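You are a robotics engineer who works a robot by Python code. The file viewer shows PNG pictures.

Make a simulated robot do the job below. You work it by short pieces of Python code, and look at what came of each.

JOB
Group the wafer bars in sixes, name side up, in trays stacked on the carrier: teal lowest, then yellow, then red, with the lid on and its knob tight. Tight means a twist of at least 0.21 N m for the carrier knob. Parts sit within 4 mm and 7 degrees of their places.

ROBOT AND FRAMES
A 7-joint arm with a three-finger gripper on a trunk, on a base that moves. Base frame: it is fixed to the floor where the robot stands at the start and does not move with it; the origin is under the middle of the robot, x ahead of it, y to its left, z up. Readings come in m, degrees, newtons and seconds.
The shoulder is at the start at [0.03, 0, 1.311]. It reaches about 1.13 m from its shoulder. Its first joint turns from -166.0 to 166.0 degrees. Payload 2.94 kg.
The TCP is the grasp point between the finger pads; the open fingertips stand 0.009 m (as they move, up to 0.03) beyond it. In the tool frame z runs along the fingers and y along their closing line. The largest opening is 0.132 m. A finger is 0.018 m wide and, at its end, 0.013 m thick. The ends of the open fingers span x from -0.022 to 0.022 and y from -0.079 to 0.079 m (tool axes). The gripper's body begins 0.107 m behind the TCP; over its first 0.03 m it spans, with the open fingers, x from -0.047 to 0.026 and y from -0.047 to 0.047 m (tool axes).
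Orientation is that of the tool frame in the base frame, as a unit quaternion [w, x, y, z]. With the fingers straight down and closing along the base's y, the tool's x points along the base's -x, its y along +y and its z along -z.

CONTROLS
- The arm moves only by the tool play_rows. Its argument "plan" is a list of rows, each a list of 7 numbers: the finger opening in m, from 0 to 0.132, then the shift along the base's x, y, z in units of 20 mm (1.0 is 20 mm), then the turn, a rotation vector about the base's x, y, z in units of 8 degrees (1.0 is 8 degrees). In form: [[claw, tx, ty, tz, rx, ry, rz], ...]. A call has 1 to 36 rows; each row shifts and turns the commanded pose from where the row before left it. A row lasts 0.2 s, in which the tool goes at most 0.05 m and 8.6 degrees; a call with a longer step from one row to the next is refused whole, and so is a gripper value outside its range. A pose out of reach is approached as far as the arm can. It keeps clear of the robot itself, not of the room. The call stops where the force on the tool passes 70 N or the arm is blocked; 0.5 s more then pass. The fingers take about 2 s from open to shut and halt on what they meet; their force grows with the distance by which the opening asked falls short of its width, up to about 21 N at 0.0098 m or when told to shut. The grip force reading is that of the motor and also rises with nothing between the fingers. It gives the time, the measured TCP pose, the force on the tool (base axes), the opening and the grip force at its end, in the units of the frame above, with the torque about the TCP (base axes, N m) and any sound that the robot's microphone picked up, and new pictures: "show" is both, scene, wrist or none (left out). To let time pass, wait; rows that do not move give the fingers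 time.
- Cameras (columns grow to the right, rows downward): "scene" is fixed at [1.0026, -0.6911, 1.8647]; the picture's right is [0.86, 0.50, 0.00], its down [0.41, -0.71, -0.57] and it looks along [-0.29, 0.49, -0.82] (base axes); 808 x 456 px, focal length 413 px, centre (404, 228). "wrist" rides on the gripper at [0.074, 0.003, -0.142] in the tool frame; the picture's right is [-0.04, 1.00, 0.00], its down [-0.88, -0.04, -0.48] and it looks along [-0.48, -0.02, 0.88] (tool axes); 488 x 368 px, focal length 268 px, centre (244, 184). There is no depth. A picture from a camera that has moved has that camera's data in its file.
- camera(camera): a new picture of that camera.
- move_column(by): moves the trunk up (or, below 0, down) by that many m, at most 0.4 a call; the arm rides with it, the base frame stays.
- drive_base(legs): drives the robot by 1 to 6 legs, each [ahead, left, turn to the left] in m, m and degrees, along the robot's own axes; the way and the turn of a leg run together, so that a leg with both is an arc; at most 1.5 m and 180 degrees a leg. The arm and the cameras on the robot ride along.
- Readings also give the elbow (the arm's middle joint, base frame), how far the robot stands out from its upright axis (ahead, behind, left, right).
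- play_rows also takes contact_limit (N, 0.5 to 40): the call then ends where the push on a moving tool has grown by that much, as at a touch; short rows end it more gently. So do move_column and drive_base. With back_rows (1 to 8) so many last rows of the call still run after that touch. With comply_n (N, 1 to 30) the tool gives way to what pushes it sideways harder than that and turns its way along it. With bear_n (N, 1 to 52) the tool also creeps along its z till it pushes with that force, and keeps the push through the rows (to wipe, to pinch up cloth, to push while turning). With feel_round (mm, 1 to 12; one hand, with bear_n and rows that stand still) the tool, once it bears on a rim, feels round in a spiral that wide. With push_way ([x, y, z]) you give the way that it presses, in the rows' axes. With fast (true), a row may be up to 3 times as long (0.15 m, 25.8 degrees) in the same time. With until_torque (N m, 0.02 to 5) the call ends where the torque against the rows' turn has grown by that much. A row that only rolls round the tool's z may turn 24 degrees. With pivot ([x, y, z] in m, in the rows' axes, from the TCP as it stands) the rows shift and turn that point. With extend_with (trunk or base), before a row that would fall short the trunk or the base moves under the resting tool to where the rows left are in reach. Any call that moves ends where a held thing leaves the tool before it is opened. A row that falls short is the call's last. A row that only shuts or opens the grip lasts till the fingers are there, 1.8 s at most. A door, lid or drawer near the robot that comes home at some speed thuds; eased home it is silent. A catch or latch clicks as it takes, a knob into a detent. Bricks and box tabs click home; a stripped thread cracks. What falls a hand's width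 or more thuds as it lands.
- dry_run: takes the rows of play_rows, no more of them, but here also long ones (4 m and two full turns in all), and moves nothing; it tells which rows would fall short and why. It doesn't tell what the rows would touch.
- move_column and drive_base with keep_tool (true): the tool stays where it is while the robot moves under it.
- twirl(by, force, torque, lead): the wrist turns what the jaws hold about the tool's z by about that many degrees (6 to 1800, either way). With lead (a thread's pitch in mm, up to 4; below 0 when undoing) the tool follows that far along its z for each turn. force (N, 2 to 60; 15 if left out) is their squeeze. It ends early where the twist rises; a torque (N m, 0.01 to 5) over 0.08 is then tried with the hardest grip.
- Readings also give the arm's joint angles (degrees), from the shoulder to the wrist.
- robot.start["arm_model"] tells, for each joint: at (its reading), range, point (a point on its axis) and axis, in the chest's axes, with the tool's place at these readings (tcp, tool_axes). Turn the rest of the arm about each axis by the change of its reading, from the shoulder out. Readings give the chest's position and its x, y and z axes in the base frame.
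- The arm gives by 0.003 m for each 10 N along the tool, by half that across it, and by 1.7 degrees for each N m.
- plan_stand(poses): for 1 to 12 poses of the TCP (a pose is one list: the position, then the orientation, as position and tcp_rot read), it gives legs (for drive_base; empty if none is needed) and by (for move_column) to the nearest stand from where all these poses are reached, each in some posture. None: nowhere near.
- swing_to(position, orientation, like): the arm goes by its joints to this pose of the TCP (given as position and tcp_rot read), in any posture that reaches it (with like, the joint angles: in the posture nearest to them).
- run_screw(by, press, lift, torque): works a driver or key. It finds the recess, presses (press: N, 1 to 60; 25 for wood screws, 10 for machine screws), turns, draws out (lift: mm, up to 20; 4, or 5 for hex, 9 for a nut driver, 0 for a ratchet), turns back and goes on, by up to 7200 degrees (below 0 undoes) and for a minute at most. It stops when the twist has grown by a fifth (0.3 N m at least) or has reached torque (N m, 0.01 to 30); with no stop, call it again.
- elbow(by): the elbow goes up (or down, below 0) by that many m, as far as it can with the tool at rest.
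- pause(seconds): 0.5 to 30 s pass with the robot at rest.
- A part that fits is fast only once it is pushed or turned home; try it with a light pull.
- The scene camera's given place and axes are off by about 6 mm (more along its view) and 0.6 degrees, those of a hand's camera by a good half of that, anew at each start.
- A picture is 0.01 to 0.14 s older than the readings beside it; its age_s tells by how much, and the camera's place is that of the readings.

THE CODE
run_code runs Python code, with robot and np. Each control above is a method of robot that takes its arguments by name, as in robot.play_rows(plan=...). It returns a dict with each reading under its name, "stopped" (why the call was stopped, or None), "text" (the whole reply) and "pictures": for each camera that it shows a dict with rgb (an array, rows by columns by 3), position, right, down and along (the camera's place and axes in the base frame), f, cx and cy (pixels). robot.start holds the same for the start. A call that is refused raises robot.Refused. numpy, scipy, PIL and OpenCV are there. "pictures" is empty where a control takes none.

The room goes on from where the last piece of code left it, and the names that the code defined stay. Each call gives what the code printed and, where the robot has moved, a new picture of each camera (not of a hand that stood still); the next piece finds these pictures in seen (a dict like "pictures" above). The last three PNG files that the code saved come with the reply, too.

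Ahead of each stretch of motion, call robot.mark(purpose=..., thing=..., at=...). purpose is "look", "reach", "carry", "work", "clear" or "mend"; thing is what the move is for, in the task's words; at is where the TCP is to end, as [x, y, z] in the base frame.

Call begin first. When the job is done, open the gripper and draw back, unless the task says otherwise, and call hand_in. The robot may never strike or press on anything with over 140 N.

Request:
begin()

```text
The code runs in /workdir/runs/start0.
time: 0.0
position: [0.4051, -0.3223, 1.2543]
tcp_rot: [-0.001, 0.0, 1.0, 0.002]
ft_force: [0.2, 0.6, 0.4]
torque: [-0.02, -0.03, -0.02]
grip_width: 0.1319
grip_force: 0.0
joint angles: [40.9, 3.0, 17.3, 105.0, 0.1, 54.6, -40.9]
elbow: [0.1253, -0.0841, 1.7296]
trunk travel left (down, up): [-0.375, 0.165]
robot x, y, heading: [-0.0008, 0.0011, 0.1]
stands out: [0.47, 0.27, 0.27, 0.41]
chest position: [0.0028, -0.0001, 1.3099]
chest axes: [[1.0, 0.0, -0.003], [0.0, 1.0, 0.0012], [0.003, -0.0012, 1.0]]
at 0 s; pictures: scene, wrist
```

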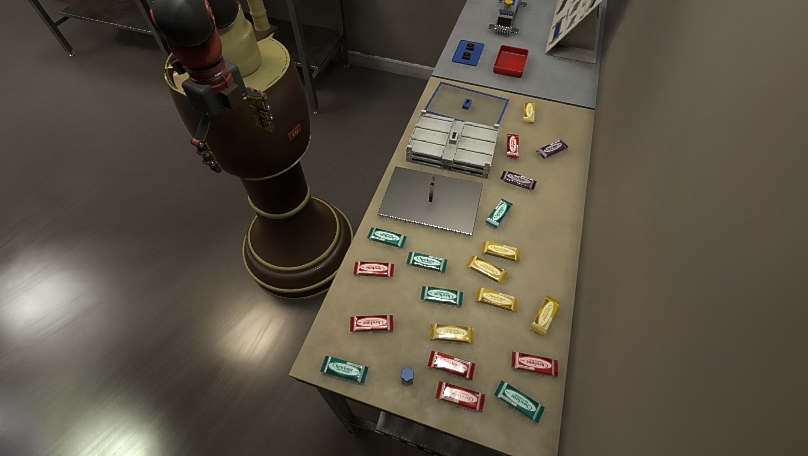

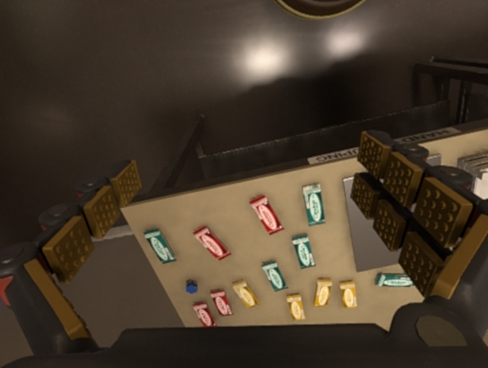

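```python
import numpy as np, cv2, json
from PIL import Image
s=robot.start
for k,v in s.items():
    if k!='pictures': print(k, v)
for n,p in s['pictures'].items():
    print(n,{k:v for k,v in p.items() if k!='rgb'})
def save(img,name,box=None,z=1):
    a=img
    if box: a=img[box[1]:box[3],box[0]:box[2]]
    a=cv2.resize(a,None,fx=z,fy=z,interpolation=cv2.INTER_CUBIC)
    Image.fromarray(a).save(name)
sc=s['pictures']['scene']['rgb']
save(sc,'a.png',(360,60,600,250),5)
save(sc,'b.png',(290,210,590,440),4)
save(s['pictures']['wrist']['rgb'],'c.png',None,2.5)
```

```text
stopped None
text time: 0.0
position: [0.4051, -0.3223, 1.2543]
tcp_rot: [-0.001, 0.0, 1.0, 0.002]
ft_force: [0.2, 0.6, 0.4]
torque: [-0.02, -0.03, -0.02]
grip_width: 0.1319
grip_force: 0.0
joint angles: [40.9, 3.0, 17.3, 105.0, 0.1, 54.6, -40.9]
elbow: [0.1253, -0.0841, 1.7296]
trunk travel left (down, up): [-0.375, 0.165]
robot x, y, heading: [-0.0008, 0.0011, 0.1]
stands out: [0.47, 0.27, 0.27, 0.41]
chest position: [0.0028, -0.0001, 1.3099]
chest axes: [[1.0, 0.0, -0.003], [0.0, 1.0, 0.0012], [0.003, -0.0012, 1.0]]
time 0.0
position [0.4051, -0.3223, 1.2543]
tcp_rot [-0.001, 0.0, 1.0, 0.002]
ft_force [0.2, 0.6, 0.4]
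torque [-0.02, -0.03, -0.02]
grip_width 0.1319
grip_force 0.0
joint angles [40.9, 3.0, 17.3, 105.0, 0.1, 54.6, -40.9]
elbow [0.1253, -0.0841, 1.7296]
trunk travel left (down, up) [-0.375, 0.165]
robot x, y, heading [-0.0008, 0.0011, 0.1]
stands out [0.47, 0.27, 0.27, 0.41]
chest position [0.0028, -0.0001, 1.3099]
chest axes [[1.0, 0.0, -0.003], [0.0, 1.0, 0.0012], [0.003, -0.0012, 1.0]]
arm_model {'at': [40.86, 3.04, 17.34, 104.97, 0.08, 54.56, -40.9], 'range': [[-164.0, 164.0], [-84.0, 118.0], [-26.0, 95.0], [2.0, 147.0], [-164.0, 164.0], [-115.0, 115.0], [-172.0, 172.0]], 'point': [[0.0266, 0.0013, -0.1768], [0.0261, 0.0015, 0.0012], [0.0344, -0.006, 0.2245], [0.1222, -0.0822, 0.4199], [0.222, -0.1685, 0.3778], [0.3956, -0.3184, 0.2161], [0.396, -0.3185, 0.1461]], 'axis': [[0.003, -0.0012, -1.0], [0.6542, 0.7563, 0.0011], [0.6542, 0.7563, 0.0011], [0.6542, 0.7563, 0.0011], [0.6186, -0.5343, -0.5761], [0.6548, 0.7558, 0.0022], [0.0049, -0.0013, -1.0]], 'slides': [False, False, False, False, False, False, False], 'tcp': [0.3969, -0.3188, -0.0519], 'tool_axes': [[-1.0, 0.0, -0.0049], [0.0, 1.0, -0.0013], [0.0049, -0.0013, -1.0]]}
scene {'position': array([ 1.0026, -0.6911,  1.8647]), 'right': array([0.8648, 0.5021, 0.    ]), 'down': array([ 0.4131, -0.7116, -0.5683]), 'along': array([-0.2853,  0.4915, -0.8228]), 'f': 412.6, 'cx': 404.0, 'cy': 228.0, 'age_s': 0.053}
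wrist {'position': array([ 0.3309, -0.3183,  1.3969]), 'right': array([4.420e-02, 9.991e-01, 7.000e-04]), 'down': array([ 0.8793, -0.0392,  0.4747]), 'along': array([ 0.4742, -0.0203, -0.8801]), 'f': 268.3, 'cx': 244.0, 'cy': 184.0, 'age_s': 0.041}
at 0 s; pictures: a.png, b.png, c.png
```

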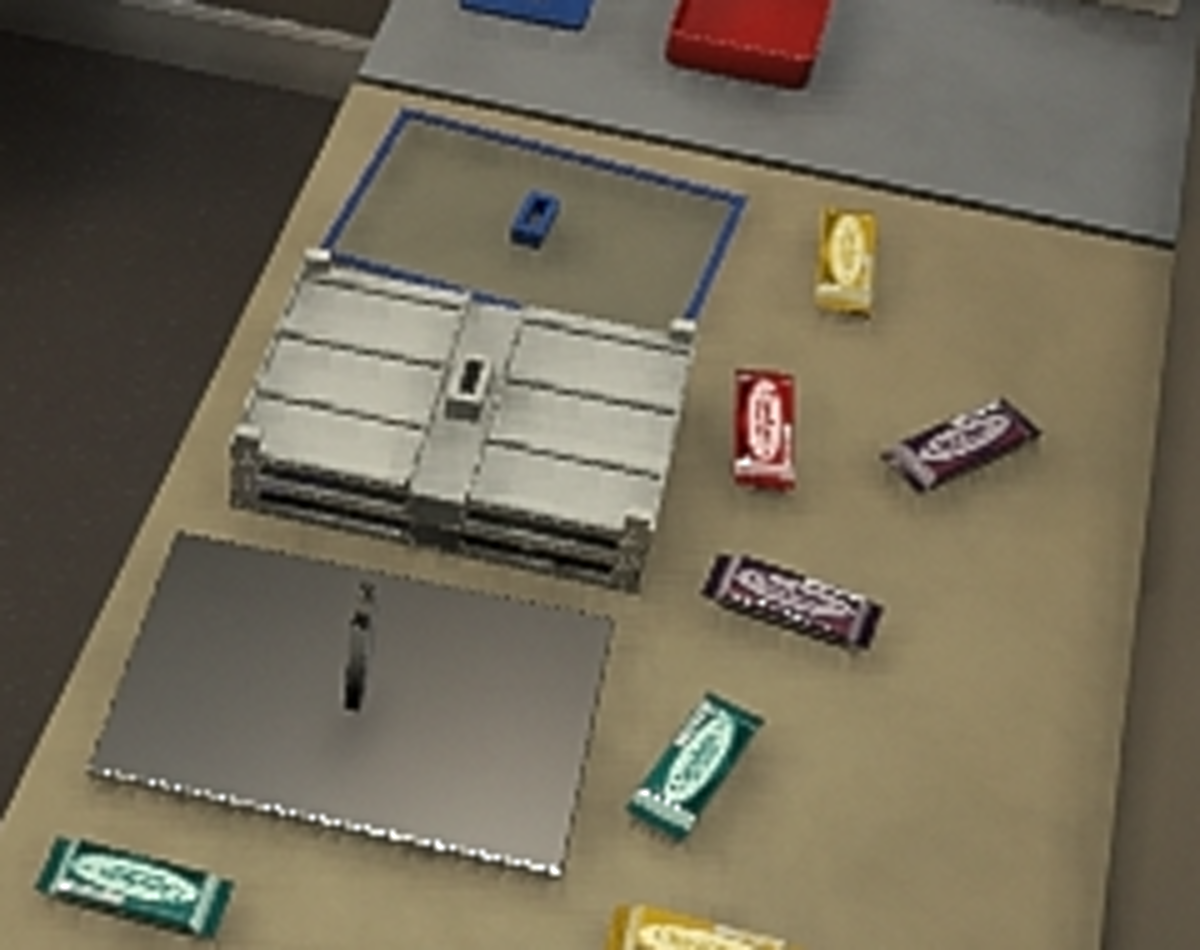

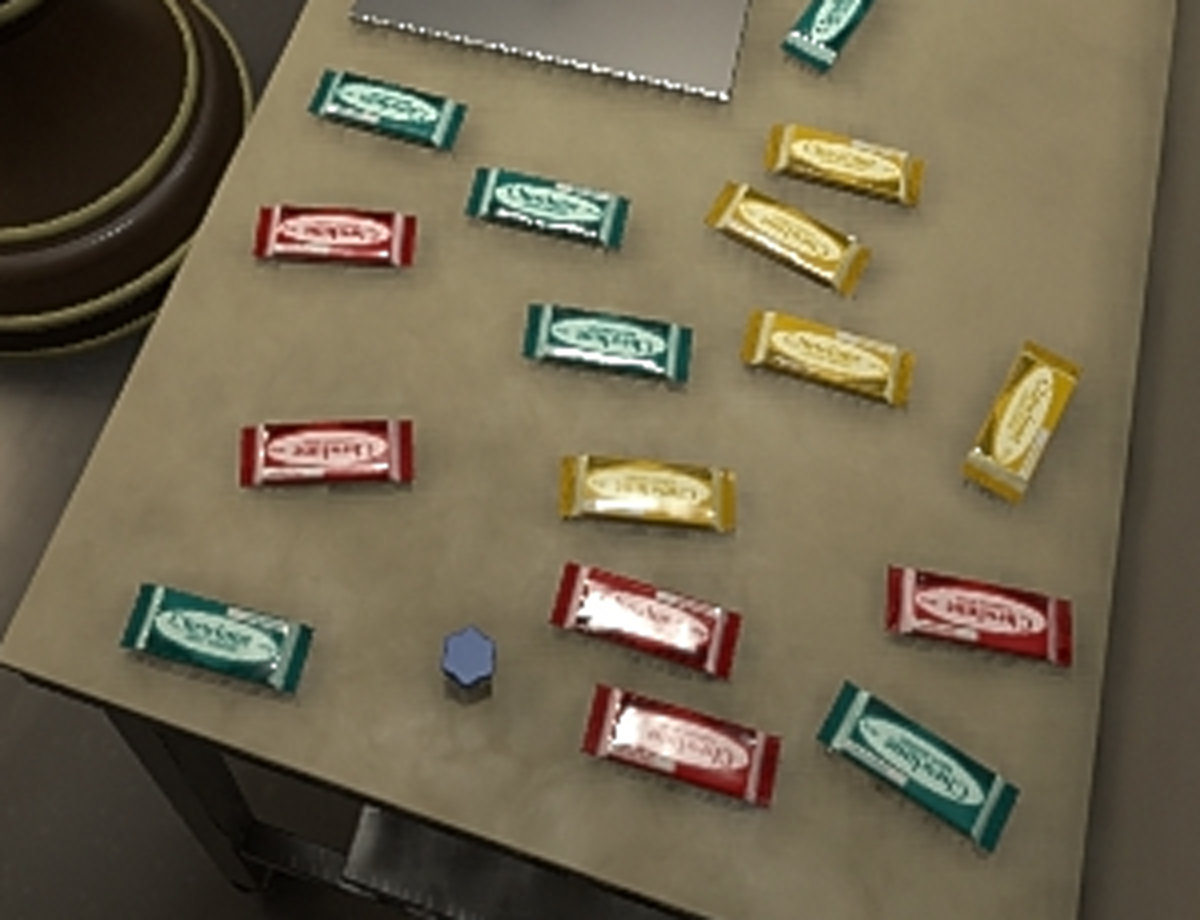

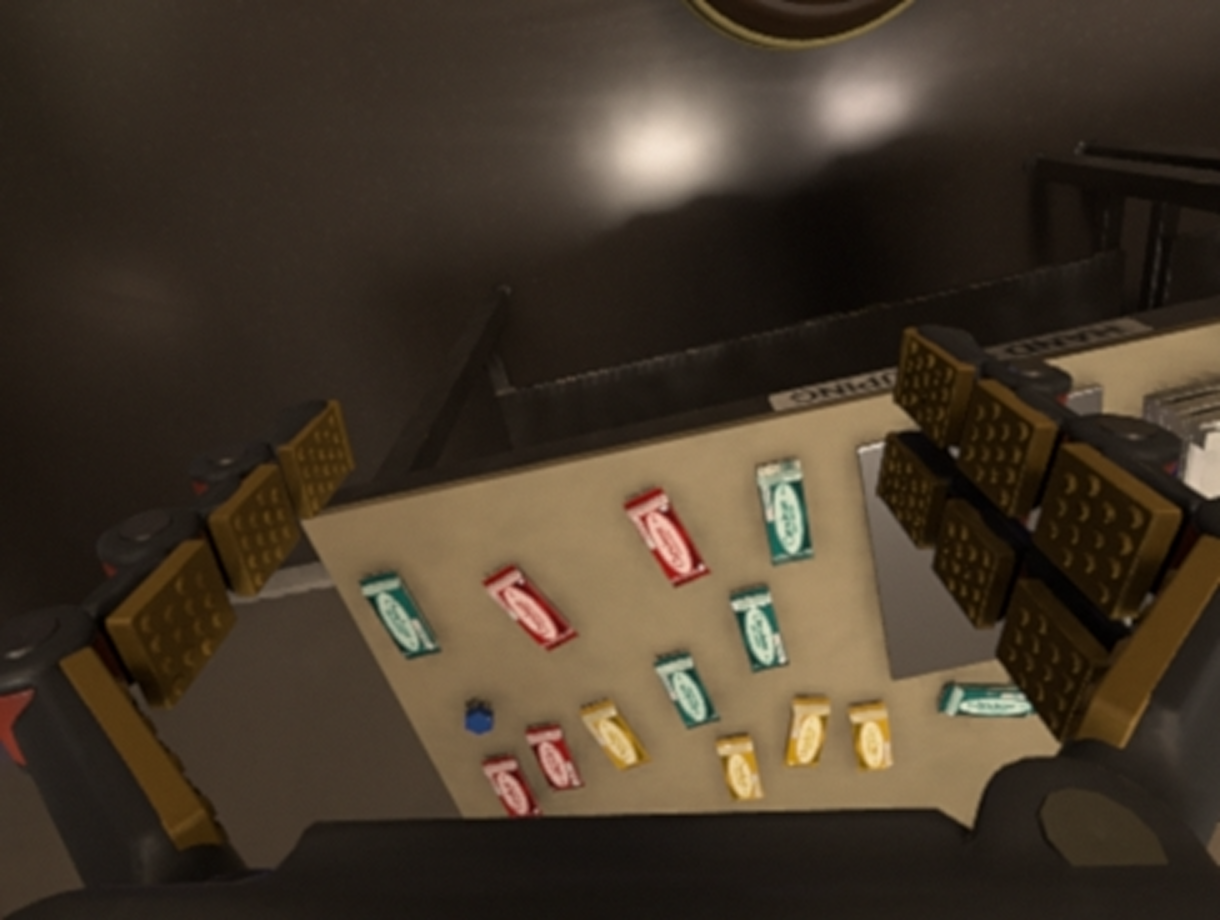

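```python
from scipy.spatial.transform import Rotation as Rot
from scipy.optimize import least_squares
def ray(p,u,v):
    d=np.array(p['along'])+np.array(p['right'])*(u-p['cx'])/p['f']+np.array(p['down'])*(v-p['cy'])/p['f']
    return np.array(p['position']),d/np.linalg.norm(d)
def onz(p,u,v,z):
    o,d=ray(p,u,v); return o+d*(z-o[2])/d[2]
def proj(p,X):
    X=np.array(X,float)-p['position']
    z=X@p['along']
    return np.stack([p['cx']+p['f']*(X@p['right'])/z,p['cy']+p['f']*(X@p['down'])/z],-1)
def tri(obs):
    A=np.zeros((3,3));b=np.zeros(3)
    for p,u,v in obs:
        o,d=ray(p,u,v);M=np.eye(3)-np.outer(d,d);A+=M;b+=M@o
    X=np.linalg.solve(A,b)
    return X,[np.round(proj(p,X)-[u,v],1) for p,u,v in obs]
S0=s['pictures']['scene'];W0=s['pictures']['wrist']
pairs=[((388,108),(786,513)),((336,234),(668,538)),((548,207),(760,630)),((608,341),(686,690)),((327,451),(530,608)),((218,636),(400,615)),((648,492),(616,735)),((828,356),(740,768)),((788,236),(807,733)),((845,163),(871,737)),((647,619),(554,757)),((469,656),(479,719)),((0,662),(303,519))]
for a,b in pairs:
    print(tri([(S0,290+a[0]/4,210+a[1]/4),(W0,b[0]/2.5,b[1]/2.5)]))
# avg several scene pictures
ims=[robot.camera(camera='scene')['pictures']['scene']['rgb'].astype(float) for i in range(6)]
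print(np.std(ims,0).mean())
S0avg=np.mean(ims,0).astype(np.uint8)
save(S0avg,'a.png',(395,70,525,245),7)
save(S0avg,'b.png',(420,0,620,110),5)
```

```text
(array([ 0.64861001, -0.1788187 ,  0.91759451]), [array([-0.8,  1. ]), array([1.7, 0.6])])
(array([ 0.67012027, -0.27931915,  0.91723527]), [array([-0.9,  0.9]), array([1.5, 0.6])])
(array([ 0.78039034, -0.19223193,  0.91642985]), [array([-0.9,  1.2]), array([1.6, 0.7])])
(array([ 0.85814828, -0.25983927,  0.91586343]), [array([-1.4,  1.7]), array([2.1, 1. ])])
(array([ 0.74440064, -0.40702967,  0.91555142]), [array([-1.2,  0.9]), array([1.5, 0.6])])
(array([ 0.74929291, -0.52982101,  0.91318443]), [array([-1.5,  0.9]), array([1.5, 0.6])])
(array([ 0.92309205, -0.33337848,  0.913499  ]), [array([-1.4,  1.5]), array([1.7, 0.8])])
(array([ 0.98169305, -0.19952375,  0.91428244]), [array([-1.3,  1.8]), array([2., 1.])])
(array([ 0.92628386, -0.13336072,  0.91592108]), [array([-1. ,  1.5]), array([1.8, 0.9])])
(array([ 0.93703934, -0.06386071,  0.91547086]), [array([-1.1,  1.8]), array([2.3, 1.1])])
(array([ 0.95542013, -0.40112452,  0.91311421]), [array([-1.7,  1.6]), array([1.8, 0.9])])
(array([ 0.87948433, -0.47118265,  0.92412652]), [array([-1.5,  1.2]), array([1.5, 0.6])])
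(array([ 0.64692964, -0.60081503,  0.90009171]), [array([-1.2,  0.5]), array([1.2, 0.4])])
0.6722569159971571
at 0 s; pictures: a.png, b.png
```

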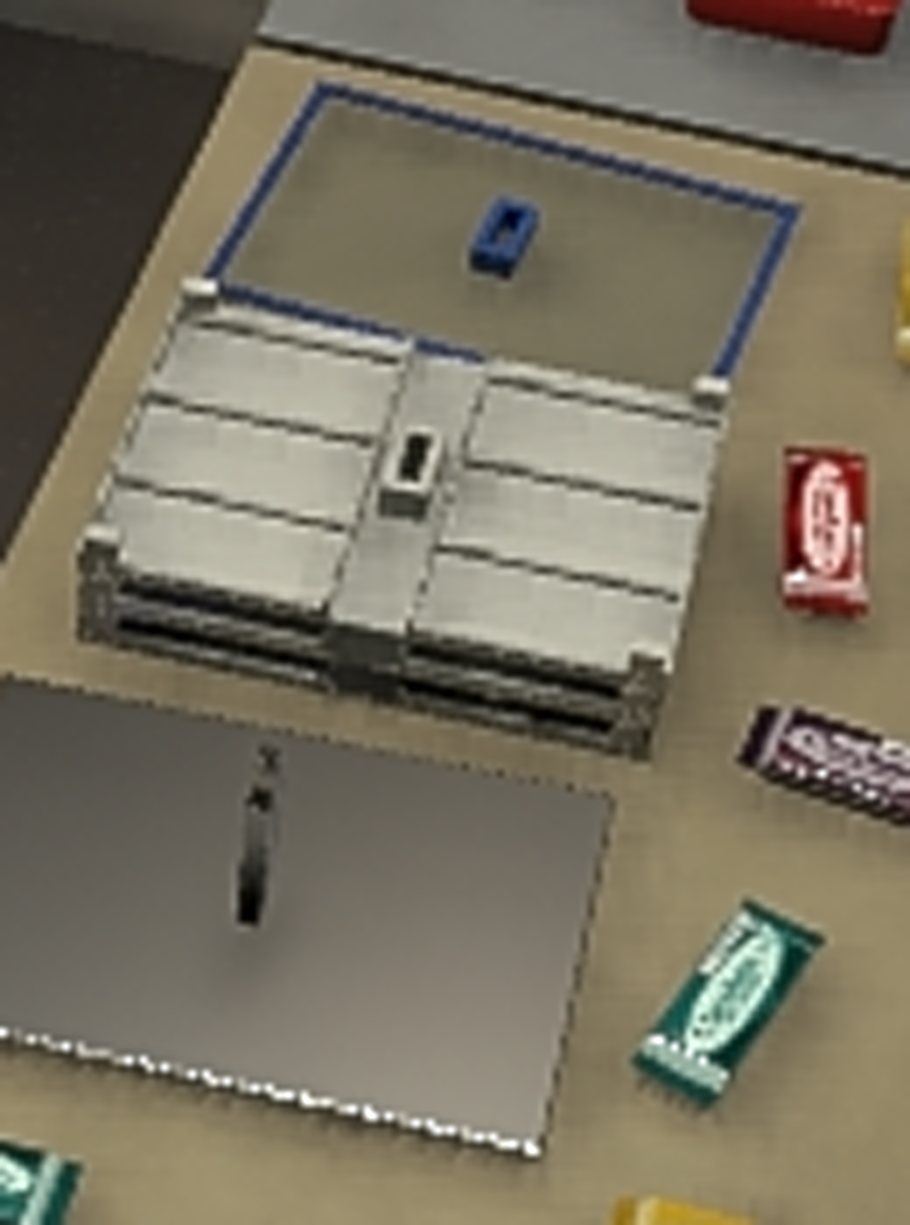

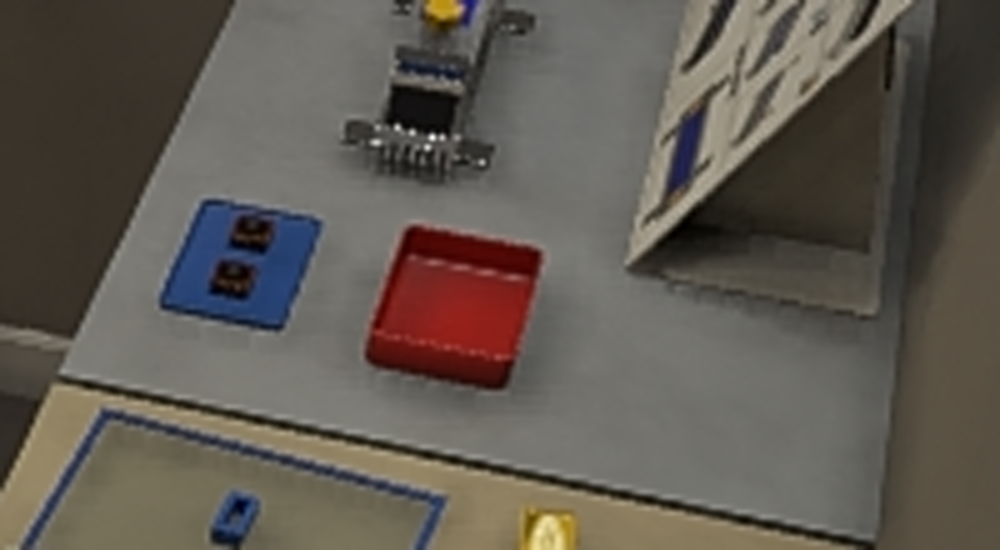

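```python
def ortho(p,z,c,ang,w,h,res=0.001,img=None):
    # picture: up = table-x axis (ang), left = table-y axis ; centre c
    ex=np.array([np.cos(np.radians(ang)),np.sin(np.radians(ang)),0]);ey=np.array([-ex[1],ex[0],0])
    nw=int(round(w/res));nh=int(round(h/res))
    j,i=np.meshgrid(np.arange(nw),np.arange(nh))
    X=np.array([c[0],c[1],z])+((nh/2-i-.5)*res)[...,None]*ex+((nw/2-j-.5)*res)[...,None]*ey
    uv=proj(p,X).astype(np.float32)-0.5
    return cv2.remap(p['rgb'] if img is None else img,uv[...,0],uv[...,1],cv2.INTER_CUBIC)
for uv in [(290,375.5),(431.5,77),(594,109),(559,450)]:
    print(onz(S0,*uv,0.90))
print('carrier')
for uv in [(180,535),(612,620),(562,873),(90,770)]:
    print(onz(S0,360+uv[0]/5,60+uv[1]/5,0.905))
print('lid')
for uv in [(403,111),(747,198)]:
    print(onz(S0,360+uv[0]/5,60+uv[1]/5,0.905))
o=ortho(S0,0.91,(0.78,0.08),18,1.3,0.75,0.001,S0avg)
Image.fromarray(o).save('a.png')
```

```text
[ 0.64852229 -0.59859228  0.9       ]
[0.40816337 0.54124242 0.9       ]
[0.99350982 0.6675312  0.9       ]
[ 1.22642417 -0.43701662  0.9       ]
carrier
[0.53086725 0.07139245 0.905     ]
[0.7948082 0.1434378 0.905    ]
[ 0.84648151 -0.04119349  0.905     ]
[ 0.58001559 -0.11301615  0.905     ]
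lid
[0.45551689 0.52398696 0.905     ]
[0.71594443 0.55870961 0.905     ]
at 0 s; pictures: a.png
```

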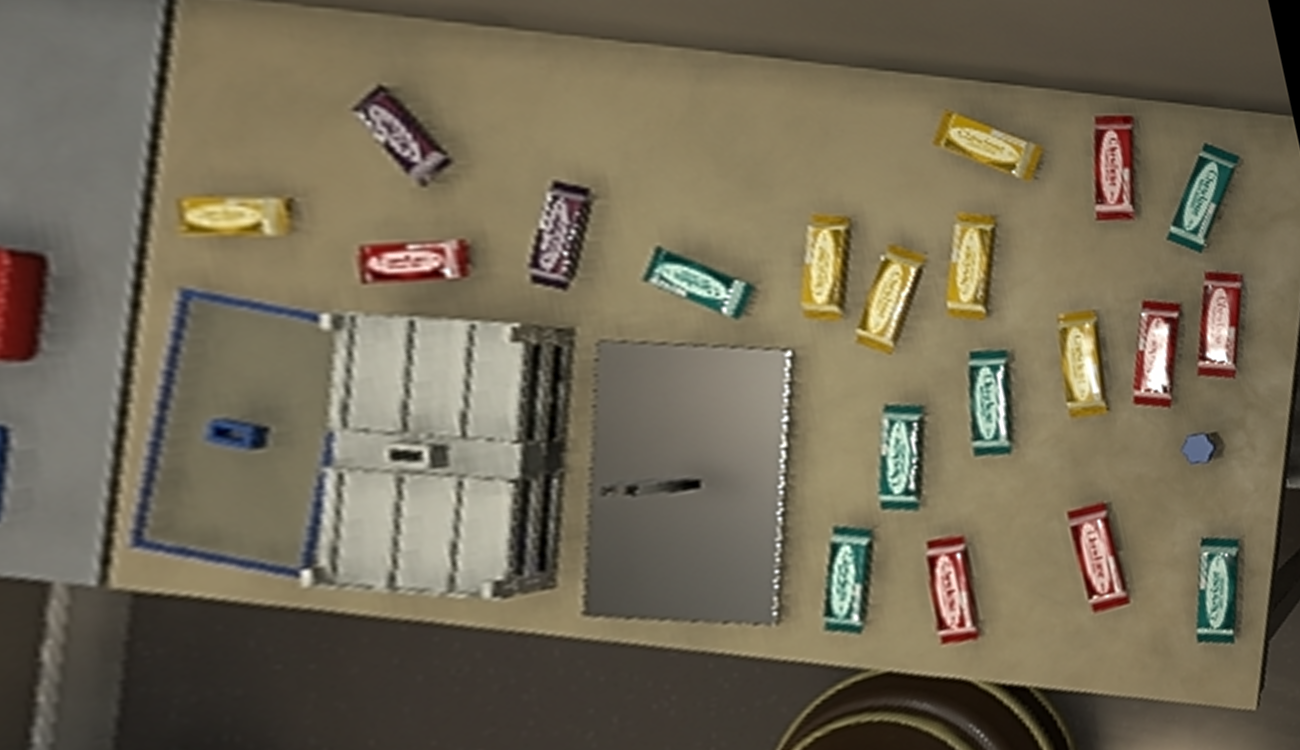

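```python
def o2w(j,i,c,ang,w,h,res):
    ex=np.array([np.cos(np.radians(ang)),np.sin(np.radians(ang))]);ey=np.array([-ex[1],ex[0]])
    return np.array(c[:2])+(h/2-i*res)*ex+(w/2-j*res)*ey
seeds={'t1':(848,580),'t2':(901,456),'t3':(990,402),'t4':(698,283),'t5':(1218,590),'t6':(1204,198),
'y1':(826,266),'y2':(891,298),'y3':(972,265),'y4':(1083,363),'y5':(988,145),'y6':(235,216),
'r1':(952,589),'r2':(1098,557),'r3':(1157,353),'r4':(1221,324),'r5':(1114,167),'r6':(414,261)}
lab=cv2.cvtColor(o,cv2.COLOR_RGB2LAB).astype(float)
bars={}
vis=o.copy()
for k,(j,i) in seeds.items():
    x0=max(j-70,0);y0=max(i-70,0)
    sub=lab[y0:i+70,x0:j+70]
    bg=np.median(sub.reshape(-1,3),0)
    d=np.sqrt(((sub-bg)**2*[0.1,1,1]).sum(-1))
    m=(d>14).astype(np.uint8)
    m=cv2.morphologyEx(m,cv2.MORPH_CLOSE,np.ones((5,5)))
    n,L=cv2.connectedComponents(m)
    l=L[i-y0,j-x0]
    pts=np.argwhere(L==l)[:,::-1].astype(np.float32)+[x0,y0]
    r=cv2.minAreaRect(pts.astype(np.float32))
    bp=cv2.boxPoints(r)
    cv2.polylines(vis,[np.round(bp).astype(int)],True,(255,0,255),1)
    W=np.array([o2w(a+.5,b+.5,(0.78,0.08),18,1.3,0.75,0.001) for a,b in bp])
    e1=W[1]-W[0];e2=W[2]-W[1]
    if np.linalg.norm(e1)<np.linalg.norm(e2): e1,e2=e2,e1
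    a=np.degrees(np.arctan2(e1[1],e1[0]));a=(a-15+90)%180-90+15
    bars[k]=(W.mean(0),a)
    c=W.mean(0)
    print(k,c.round(3),round(a,1),np.linalg.norm(e1).round(3),np.linalg.norm(e2).round(3),'uv',round(c@[.978,.208],3),round(c@[-.208,.978],3))
Image.fromarray(vis).save('a.png')
R0=Rot.from_quat([0,1,0,0])
def Ry(yaw): return Rot.from_euler('z',yaw,degrees=True)*R0
def q_of(R): q=R.as_quat(); return [q[3],q[0],q[1],q[2]]
def R_of(q): return Rot.from_quat([q[1],q[2],q[3],q[0]])
def pose(x,y,z,yaw): return [float(x),float(y),float(z)]+[float(a) for a in q_of(Ry(yaw))]
base=onz(S0,395+250/7,70+918/7,0.905);print('post base',base)
for z in [0.98,0.99,1.0,1.01,1.02]: print(z,onz(S0,395+268/7,70+752/7,z),onz(S0,395+260/7,70+795/7,z))
for z in [0.96,0.97,0.98,0.99]: print('tray collar',z,onz(S0,395+414/7,70+458/7,z))
print('lid collar',onz(S0,395+506/7,70+228/7,0.92))
print(robot.plan_stand(poses=[pose(*bars[k][0],0.93,bars[k][1]) for k in ['t6','r5','y5','y6','r6','t5','r4']]+[pose(0.6,0.46,0.94,8),pose(0.62,0.0,1.1,15)]))
print(robot.plan_stand(poses=[pose(*bars[k][0],0.93,bars[k][1]) for k in ['t6','r5','y5','t5','r4']]+[pose(0.62,0.22,1.0,15),pose(0.62,0.0,1.1,15)]))
```

```text
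t1 [ 0.647 -0.173] 11.8 0.106 0.045 uv 0.597 -0.303
t2 [ 0.78  -0.186] 14.8 0.107 0.045 uv 0.724 -0.344
t3 [ 0.859 -0.254] 19.0 0.105 0.046 uv 0.788 -0.427
t4 [0.882 0.06 ] 85.8 0.11 0.04 uv 0.875 -0.125
t5 [ 0.751 -0.529] 15.9 0.105 0.044 uv 0.625 -0.674
t6 [ 1.119 -0.393] -3.8 0.104 0.043 uv 1.013 -0.618
y1 [ 0.936 -0.054] 12.5 0.106 0.047 uv 0.904 -0.248
y2 [ 0.926 -0.125] -0.8 0.106 0.045 uv 0.88 -0.315
y3 [ 0.983 -0.194] 11.1 0.105 0.048 uv 0.921 -0.394
y4 [ 0.925 -0.33 ] 26.1 0.105 0.048 uv 0.836 -0.515
y5 [ 1.103 -0.172] 86.0 0.111 0.039 uv 1.043 -0.398
y6 [0.803 0.522] -72.0 0.116 0.039 uv 0.894 0.344
r1 [ 0.67  -0.275] 26.0 0.107 0.046 uv 0.598 -0.408
r2 [ 0.747 -0.405] 32.0 0.107 0.047 uv 0.646 -0.551
r3 [ 0.957 -0.398] 11.7 0.105 0.045 uv 0.854 -0.588
r4 [ 1.005 -0.449] 14.6 0.105 0.044 uv 0.889 -0.648
r5 [ 1.121 -0.3  ] 18.0 0.105 0.044 uv 1.034 -0.526
r6 [0.815 0.337] -69.6 0.117 0.042 uv 0.867 0.16
post base [0.68970877 0.00543736 0.905     ]
0.98 [0.68009247 0.03057006 0.98      ] [0.68803711 0.00863049 0.98      ]
0.99 [0.68373786 0.02241283 0.99      ] [6.91592696e-01 7.21252160e-04 9.90000000e-01]
1.0 [0.68738325 0.0142556  1.        ] [ 0.69514828 -0.00718799  1.        ]
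1.01 [0.69102864 0.00609837 1.01      ] [ 0.69870387 -0.01509723  1.01      ]
1.02 [ 0.69467403 -0.00205886  1.02      ] [ 0.70225946 -0.02300647  1.02      ]
tray collar 0.96 [0.64752887 0.23556328 0.96      ]
tray collar 0.97 [0.6514536  0.22532051 0.97      ]
tray collar 0.98 [0.65537834 0.21507774 0.98      ]
tray collar 0.99 [0.65930308 0.20483497 0.99      ]
lid collar [0.59824172 0.44950061 0.92      ]
{'stopped': None, 'text': 'legs: [[0.375, -0.15, 0.0]]\nby: 0.1', 'legs': [[0.375, -0.15, 0.0]], 'by': 0.1, 'pictures': {}}
{'stopped': None, 'text': 'legs: [[0.45, -0.225, 0.0]]\nby: 0.1', 'legs': [[0.45, -0.225, 0.0]], 'by': 0.1, 'pictures': {}}
at 0 s; pictures: scene, wrist, a.png
```

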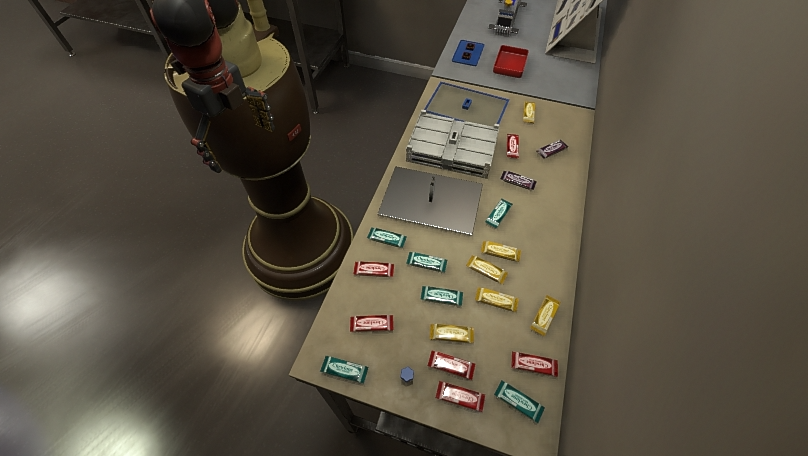

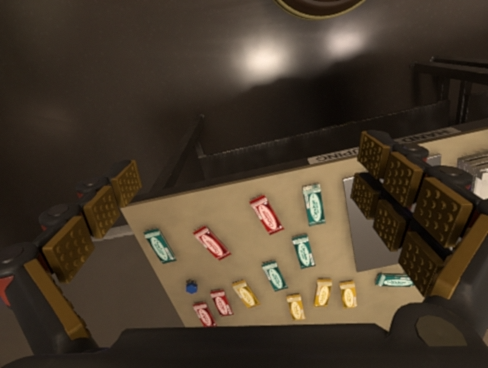

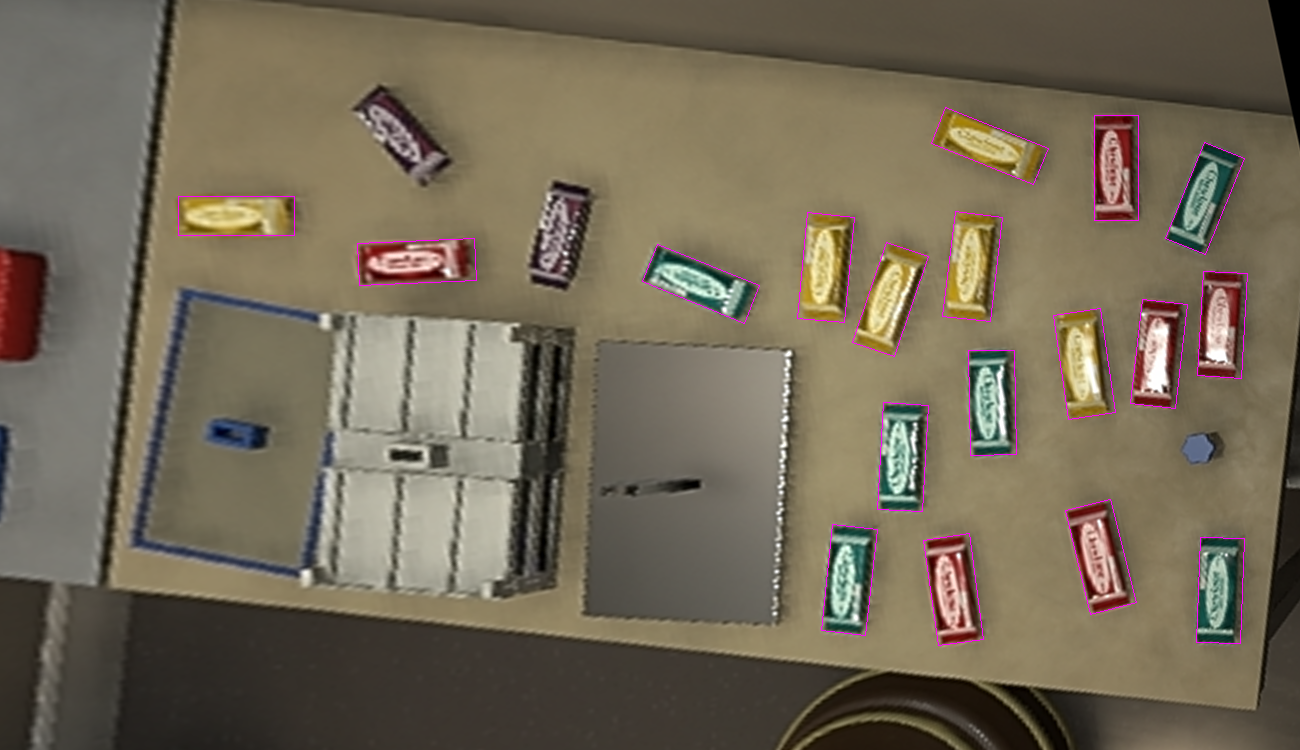

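```python
am=s['arm_model']
AT=np.array(am['at']);RG=np.array(am['range']);PT=np.array(am['point']);AX=np.array(am['axis'])
def fk(q,allp=False):
    p=np.array(am['tcp']);R=np.array(am['tool_axes']).T
    pts=PT.copy()
    for i in range(6,-1,-1):
        r=Rot.from_rotvec(AX[i]/np.linalg.norm(AX[i])*np.radians(q[i]-AT[i])).as_matrix()
        p=PT[i]+r@(p-PT[i]);R=r@R
        pts[i+1:]=PT[i]+(pts[i+1:]-PT[i])@r.T
    return (p,R,pts) if allp else (p,R)
print(np.linalg.norm(np.diff(np.vstack([PT,am['tcp']]),axis=0),axis=1))
print(fk([0,0,0,0,0,0,0],True))
def ik(p,R,q0):
    def f(q):
        a,b=fk(q)
        return np.r_[(a-p),0.3*Rot.from_matrix(b@R.as_matrix().T).as_rotvec(),1e-6*(q-q0)]
    r=least_squares(f,np.clip(q0,RG[:,0]+.1,RG[:,1]-.1),bounds=(RG[:,0],RG[:,1]))
    return r.x,np.linalg.norm(r.fun[:6])
for dz in [-0.38,-0.3,-0.2,-0.1]:
    for r in [0.3,0.35,0.8,0.85,0.87,0.88,0.9]:
        q,e=ik(np.array([r+0.026,0,dz]),Ry(0),np.array([0,40,30,50,0,60,0.]))
        print(dz,r,q.round(0),round(e,4))
save(S0avg,'a.png',(130,0,400,320),3)
```

```text
[0.17800081 0.22358003 0.22736851 0.13849238 0.28063118 0.07000121
 0.19800227]
(array([0.02282824, 0.00284476, 1.12903575]), array([[ 1.00000770e+00,  1.35626464e-04, -2.93111144e-03],
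       [-1.25810275e-04,  1.00000014e+00,  1.17642532e-03],
       [ 2.93125897e-03, -1.17601870e-03,  1.00000786e+00]]), array([[ 0.0266    ,  0.0013    , -0.1768    ],
       [ 0.02610061,  0.00152556,  0.00119997],
       [ 0.02543861,  0.00178704,  0.22477887],
       [ 0.06638154,  0.00206899,  0.44843047],
       [ 0.02439129,  0.0021956 ,  0.58040373],
       [ 0.02359256,  0.00254157,  0.86103356],
       [ 0.02333841,  0.00265444,  0.93103422]]))
-0.38 0.3 [  0.  -1.  64. 111.   1.   7.  -1.] 0.0
-0.38 0.35 [  0.   4.  60. 106.   0.  11.  -1.] 0.0
-0.38 0.8 [ 0. 65. 21. 37.  0. 58. -0.] 0.0
-0.38 0.85 [ 0. 85.  4. 21.  0. 71. -0.] 0.0
-0.38 0.87 [  0.  98. -11.  16.   0.  76.  -0.] 0.0086
-0.38 0.88 [  0.  98. -11.  16.   0.  75.  -0.] 0.016
-0.38 0.9 [  0.  98. -11.  16.   0.  73.  -0.] 0.0309
-0.3 0.3 [  0. -18.  63. 115.   0.  20.  -0.] 0.0
-0.3 0.35 [  0.  -7.  56. 111.   0.  21.  -0.] 0.0
-0.3 0.8 [ 0. 56. 26. 35.  0. 63. -0.] 0.0
-0.3 0.85 [ 0. 75.  6. 26.  0. 73. -0.] 0.0
-0.3 0.87 [  0.  92. -11.  16.   0.  82.  -0.] 0.0036
-0.3 0.88 [  0.  92. -11.  16.   0.  81.  -0.] 0.011
-0.3 0.9 [  0.  92. -11.  16.   0.  79.  -0.] 0.026
-0.2 0.3 [  0. -28.  54. 119.   0.  35.  -0.] 0.0
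-0.2 0.35 [  0. -18.  49. 114.   0.  35.  -0.] 0.0
-0.2 0.8 [ 0. 51. 19. 40.  0. 69. -0.] 0.0
-0.2 0.85 [ 0. 70.  4. 26.  0. 80. -0.] 0.0
-0.2 0.87 [  0.  86. -11.  16.   0.  88.  -0.] 0.005
-0.2 0.88 [  0.  86. -11.  16.   0.  87.  -0.] 0.0125
-0.2 0.9 [  0.  86. -11.  16.   0.  85.  -0.] 0.0273
-0.1 0.3 [  0. -38.  50. 116.   0.  53.  -0.] 0.0
-0.1 0.35 [  0. -28.  46. 111.   0.  51.  -0.] 0.0
-0.1 0.8 [ 0. 49. 16. 37.  0. 79. -0.] 0.0
-0.1 0.85 [  0.  79. -11.  16.   0.  95.  -0.] 0.0003
-0.1 0.87 [  0.  79. -11.  16.   0.  93.  -0.] 0.015
-0.1 0.88 [  0.  79. -11.  16.   0.  92.  -0.] 0.0224
-0.1 0.9 [  0.  79. -11.  16.   0.  90.  -0.] 0.0371
at 0 s; pictures: a.png
```

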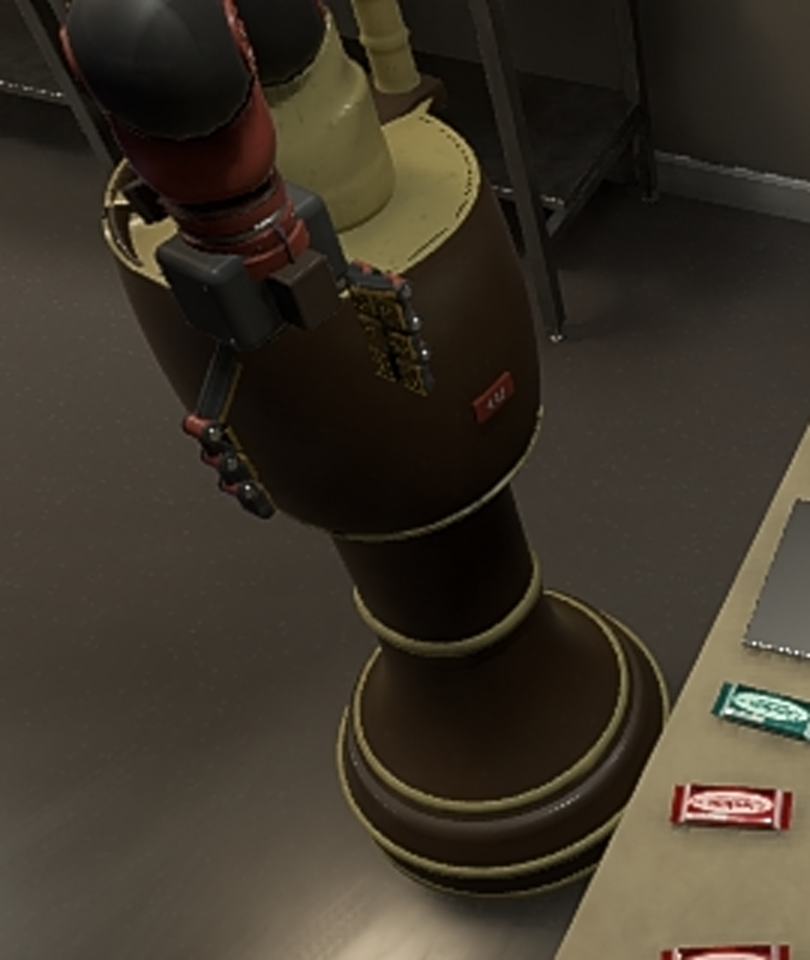

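```python
LOG=[]   # wrist pictures with readings
def rec(r,tag):
    global last
    last=r
    if 'wrist' in r['pictures']:
        LOG.append(dict(tag=tag,pic=r['pictures']['wrist'],pos=np.array(r['position']),q=np.array(r['tcp_rot']),w=r['grip_width'],r={k:v for k,v in r.items() if k!='pictures'}))
    return r
rec(s,'start')
robot.mark(purpose='reach',thing='top tray of the stack',at=[0.675,-0.582,1.254])
r=robot.drive_base(legs=[[0.272,-0.26,0]])
print(r['text'])
r=rec(robot.camera(camera='wrist'),'afterdrive');print(r['text'])
print({k:v for k,v in r['pictures']['wrist'].items() if k!='rgb'})
```

```text
time: 3.2
position: [0.6787, -0.5833, 1.2537]
tcp_rot: [-0.002, -0.002, 1.0, 0.002]
ft_force: [0.3, -0.4, -0.3]
torque: [0.02, 0.0, 0.02]
grip_width: 0.1319
grip_force: 0.1
joint angles: [40.9, 3.2, 17.3, 104.8, 0.1, 54.7, -40.9]
elbow: [0.4002, -0.3487, 1.7298]
trunk travel left (down, up): [-0.375, 0.165]
robot x, y, heading: [0.2699, -0.2602, 0.4]
stands out: [0.471, 0.3, 0.272, 0.411]
chest position: [0.2776, -0.2634, 1.3105]
chest axes: [[1.0, 0.0046, -0.0035], [-0.0046, 1.0, 0.0016], [0.0035, -0.0015, 1.0]]
Traceback (most recent call last):
  File "code6", line 13, in <module>
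    r=rec(robot.camera(camera='wrist'),'afterdrive');print(r['text'])
  File "code6", line 7, in rec
    LOG.append(dict(tag=tag,pic=r['pictures']['wrist'],pos=np.array(r['position']),q=np.array(r['tcp_rot']),w=r['grip_width'],r={k:v for k,v in r.items() if k!='pictures'}))
                                                                    ~^^^^^^^^^^^^
KeyError: 'position'
at 3 s; pictures: scene, wrist
```

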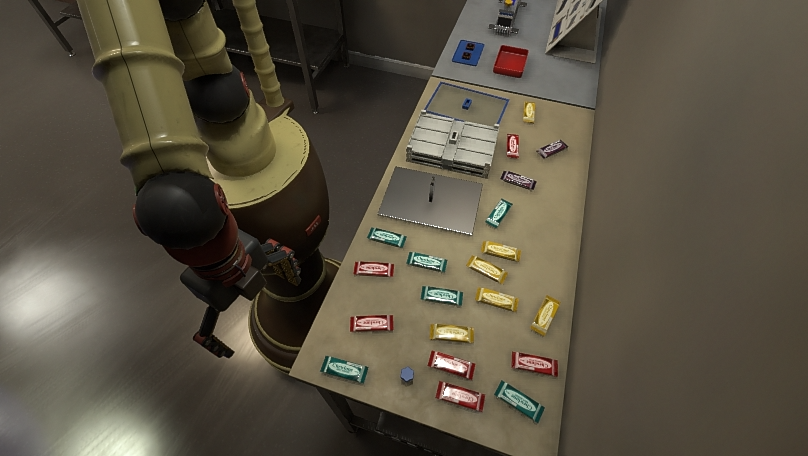

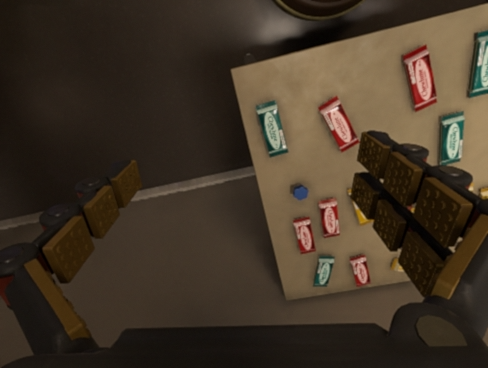

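```python
last=r
def rec(r,tag):
    global last
    if 'position' in r: last=r
    if 'wrist' in r['pictures']:
        LOG.append(dict(tag=tag,pic=r['pictures']['wrist'],pos=np.array(last['position']),q=np.array(last['tcp_rot']),w=last['grip_width'],r={k:v for k,v in last.items() if k!='pictures'}))
    return r
rec(robot.camera(camera='wrist'),'afterdrive')
from scipy.spatial.transform import Slerp
from scipy.ndimage import gaussian_filter1d
def cur(): return np.array(last['position']),R_of(last['tcp_rot'])
def yaw_of(R):
    m=R.as_matrix(); return np.degrees(np.arctan2(-m[0,1],m[1,1]))
def mkpath(P,rad):
    # polyline with rounded corners (quadratic bezier)
    P=[np.array(p,float) for p in P]; out=[P[0]]
    for i in range(1,len(P)-1):
        a,b,c=P[i-1],P[i],P[i+1]
        la=np.linalg.norm(b-a);lc=np.linalg.norm(c-b)
        ra,rc=(rad[i-1] if isinstance(rad,list) else (rad,rad))
        ra=min(ra,la*(0.5 if i>1 else 0.95));rc=min(rc,lc*(0.5 if i<len(P)-2 else 0.95))
        s0=b+(a-b)/max(la,1e-9)*ra;s1=b+(c-b)/max(lc,1e-9)*rc
        for t in np.linspace(0,1,15): out.append((1-t)**2*s0+2*t*(1-t)*b+t*t*s1)
    out.append(P[-1]);out=np.array(out)
    d=np.r_[0,np.cumsum(np.linalg.norm(np.diff(out,axis=0),axis=1))]
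    return out,d
def plan_rows(wps,R1,g,g0=None,vmax=0.045,acc=0.014,rad=0.05,rspan=(0,1),gspan=(0,1),p0=None,Rs=None,vend=0.004):
    if p0 is None: p0,Rs=cur()
    pts,d=mkpath([p0]+list(wps),rad);L=max(d[-1],1e-6)
    rv=(R1*Rs.inv()).as_rotvec();ang=np.degrees(np.linalg.norm(rv))
    ss=np.linspace(0,L,2001)
    def fr(s,sp):
        x=np.clip((s/L-sp[0])/(sp[1]-sp[0]),0,1); return 0.6*x+0.4*(3*x*x-2*x**3)
    v=np.minimum(vmax,np.minimum(np.sqrt(0.004**2+2*acc*ss),np.sqrt(vend**2+2*acc*0.7*(L-ss))))
    dr=np.abs(np.gradient(fr(ss,rspan)*ang,ss))+1e-9
    v=np.minimum(v,8.0/dr)
    ds=L/2000
    for i in range(1,len(v)): v[i]=min(v[i],np.sqrt(v[i-1]**2+2*acc*ds))
    for i in range(len(v)-2,-1,-1): v[i]=min(v[i],np.sqrt(v[i+1]**2+2*acc*ds))
    t=np.r_[0,np.cumsum(ds/((v[1:]+v[:-1])/2))]
    n=max(1,int(np.ceil(t[-1])))
    sk=np.interp(np.linspace(0,t[-1],n+1),t,ss)
    X=np.stack([np.interp(sk,d,pts[:,k]) for k in range(3)],1)
    F=fr(sk,rspan)
    rows=[]
    for i in range(n):
        gi=g if (g0 is None or sk[i+1]/L>=gspan[0]) else g0
        rows.append([float(gi)]+[float(a) for a in (X[i+1]-X[i])/0.02]+[float(a) for a in np.degrees(rv)*(F[i+1]-F[i])/8])
    return rows
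def brief(r):
    p,R=np.array(r['position']),R_of(r['tcp_rot'])
    z=R.as_matrix()[:,2]
    print('t',r['time'],'p',p,'yaw %.1f'%yaw_of(R),'tilt',np.degrees(z[:2]).round(1),'F',r['ft_force'],'T',r['torque'],'w',r['grip_width'],'gf',r['grip_force'],'stop',r['stopped'],{k:v for k,v in r.items() if k not in s and k!='pictures'})
def play(rows,tag='',show='wrist',**kw):
    while len(rows)>36:
        r=rec(robot.play_rows(plan=rows[:36],**kw),tag);brief(r);rows=rows[36:]
        if r['stopped']: return r
    if show: kw['show']=show
    r=rec(robot.play_rows(plan=rows,**kw),tag);brief(r);return r
rows=plan_rows([(0.69,-0.03,1.11)],Ry(15),0.132)
print(len(rows),robot.dry_run(plan=rows)['text'])
robot.mark(purpose='reach',thing='top tray of the stack',at=[0.65,0.22,1.0])
r=play(rows,'overcarrier');print(r['text'])
save(LOG[-1]['pic']['rgb'],'a.png',None,2.5)
```

```text
16 every row is in reach
t 7.4 p [ 0.6879 -0.0278  1.1119] yaw 14.9 tilt [-0.1 -0.1] F [0.7, -1.2, -1.1] T [0.04, 0.0, 0.01] w 0.1319 gf 0.1 stop None {"joints allow a turn about the tool's z of": [150.0, -180.0]}
time: 7.4
position: [0.6879, -0.0278, 1.1119]
tcp_rot: [-0.001, -0.13, 0.992, -0.001]
ft_force: [0.7, -1.2, -1.1]
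torque: [0.04, 0.0, 0.01]
grip_width: 0.1319
grip_force: 0.1
joint angles: [-30.8, 4.7, 28.6, 111.8, 0.1, 34.8, 16.1]
elbow: [0.4529, -0.1722, 1.6965]
joints allow a turn about the tool's z of: [150.0, -180.0]
trunk travel left (down, up): [-0.375, 0.165]
robot x, y, heading: [0.2698, -0.2601, 0.4]
stands out: [0.484, 0.3, 0.323, 0.272]
chest position: [0.2764, -0.2578, 1.3105]
chest axes: [[1.0, 0.0046, -0.0032], [-0.0046, 1.0, -0.0025], [0.0032, 0.0026, 1.0]]
at 7 s; pictures: scene, wrist, a.png
```

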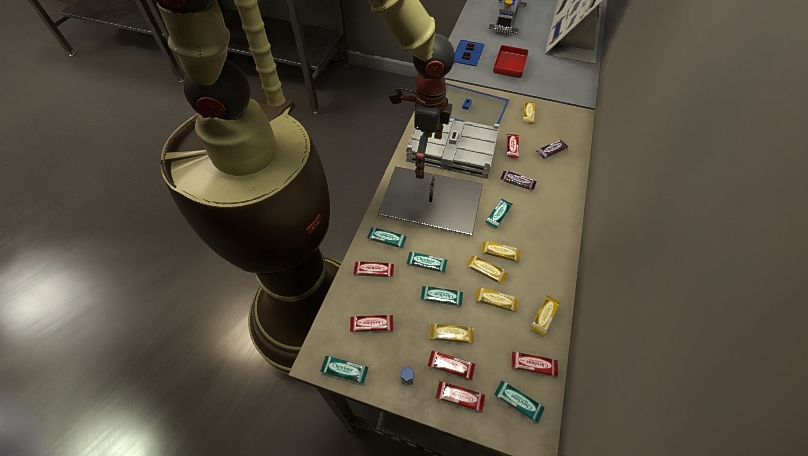

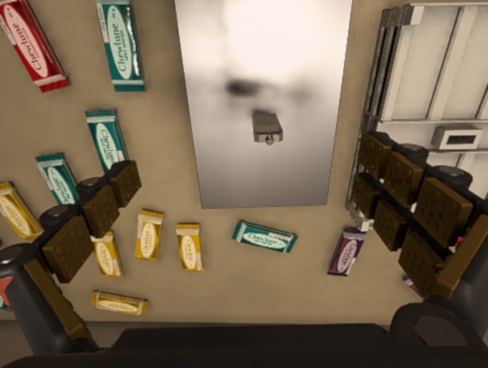

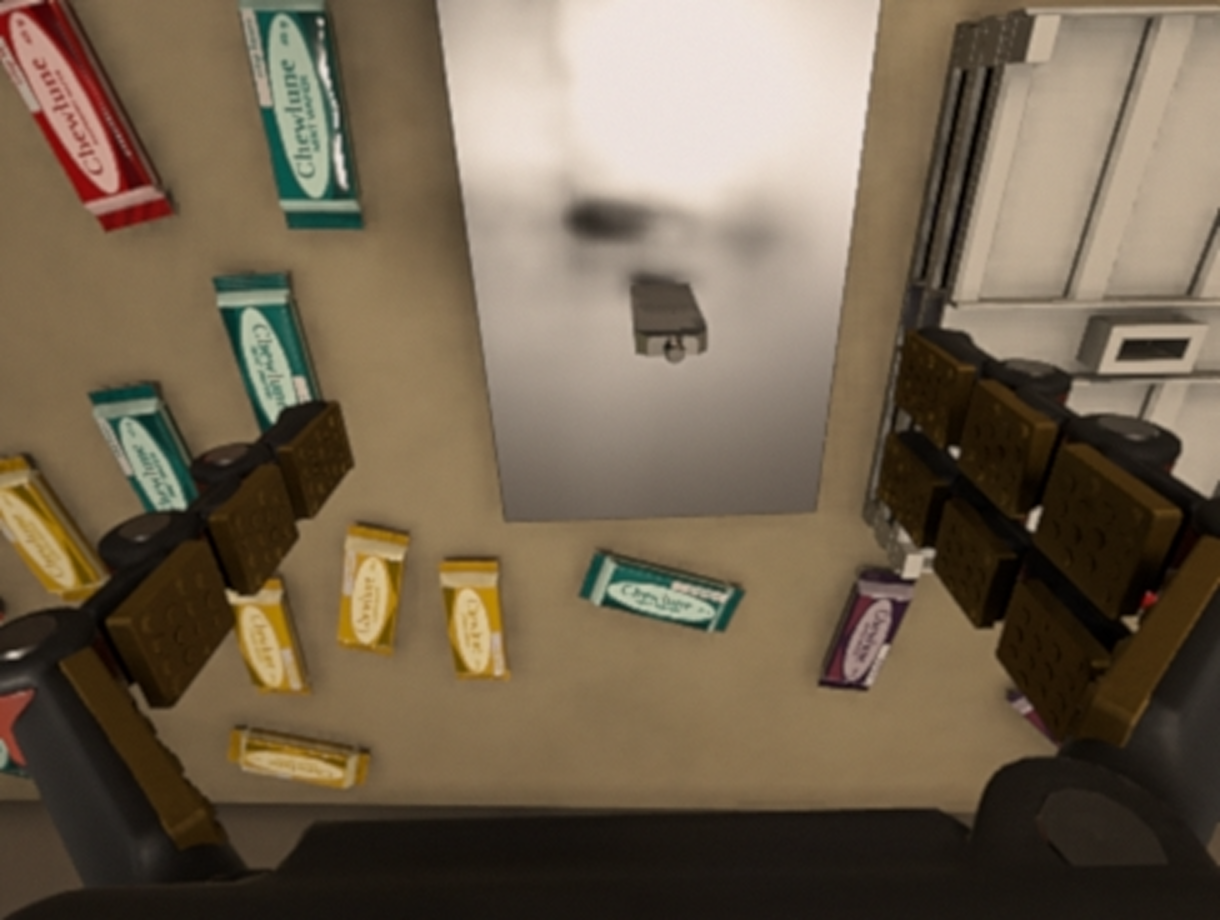

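```python
r=play(plan_rows([(0.668,0.11,1.095)],Ry(15),0.07),'between',show='both')
S1=r['pictures']['scene']
save(LOG[-1]['pic']['rgb'],'a.png',None,2.5)
save(LOG[-2]['pic']['rgb'],'b.png',(235,95,305,160),12)
```

```text
t 9.2 p [0.6708 0.11   1.094 ] yaw 15.1 tilt [ 0.2 -0.1] F [-1.0, 0.4, -0.6] T [0.01, 0.01, 0.02] w 0.0698 gf 0.1 stop None {"joints allow a turn about the tool's z of": [140.0, -200.0]}
at 9 s; pictures: scene, wrist, a.png, b.png
```

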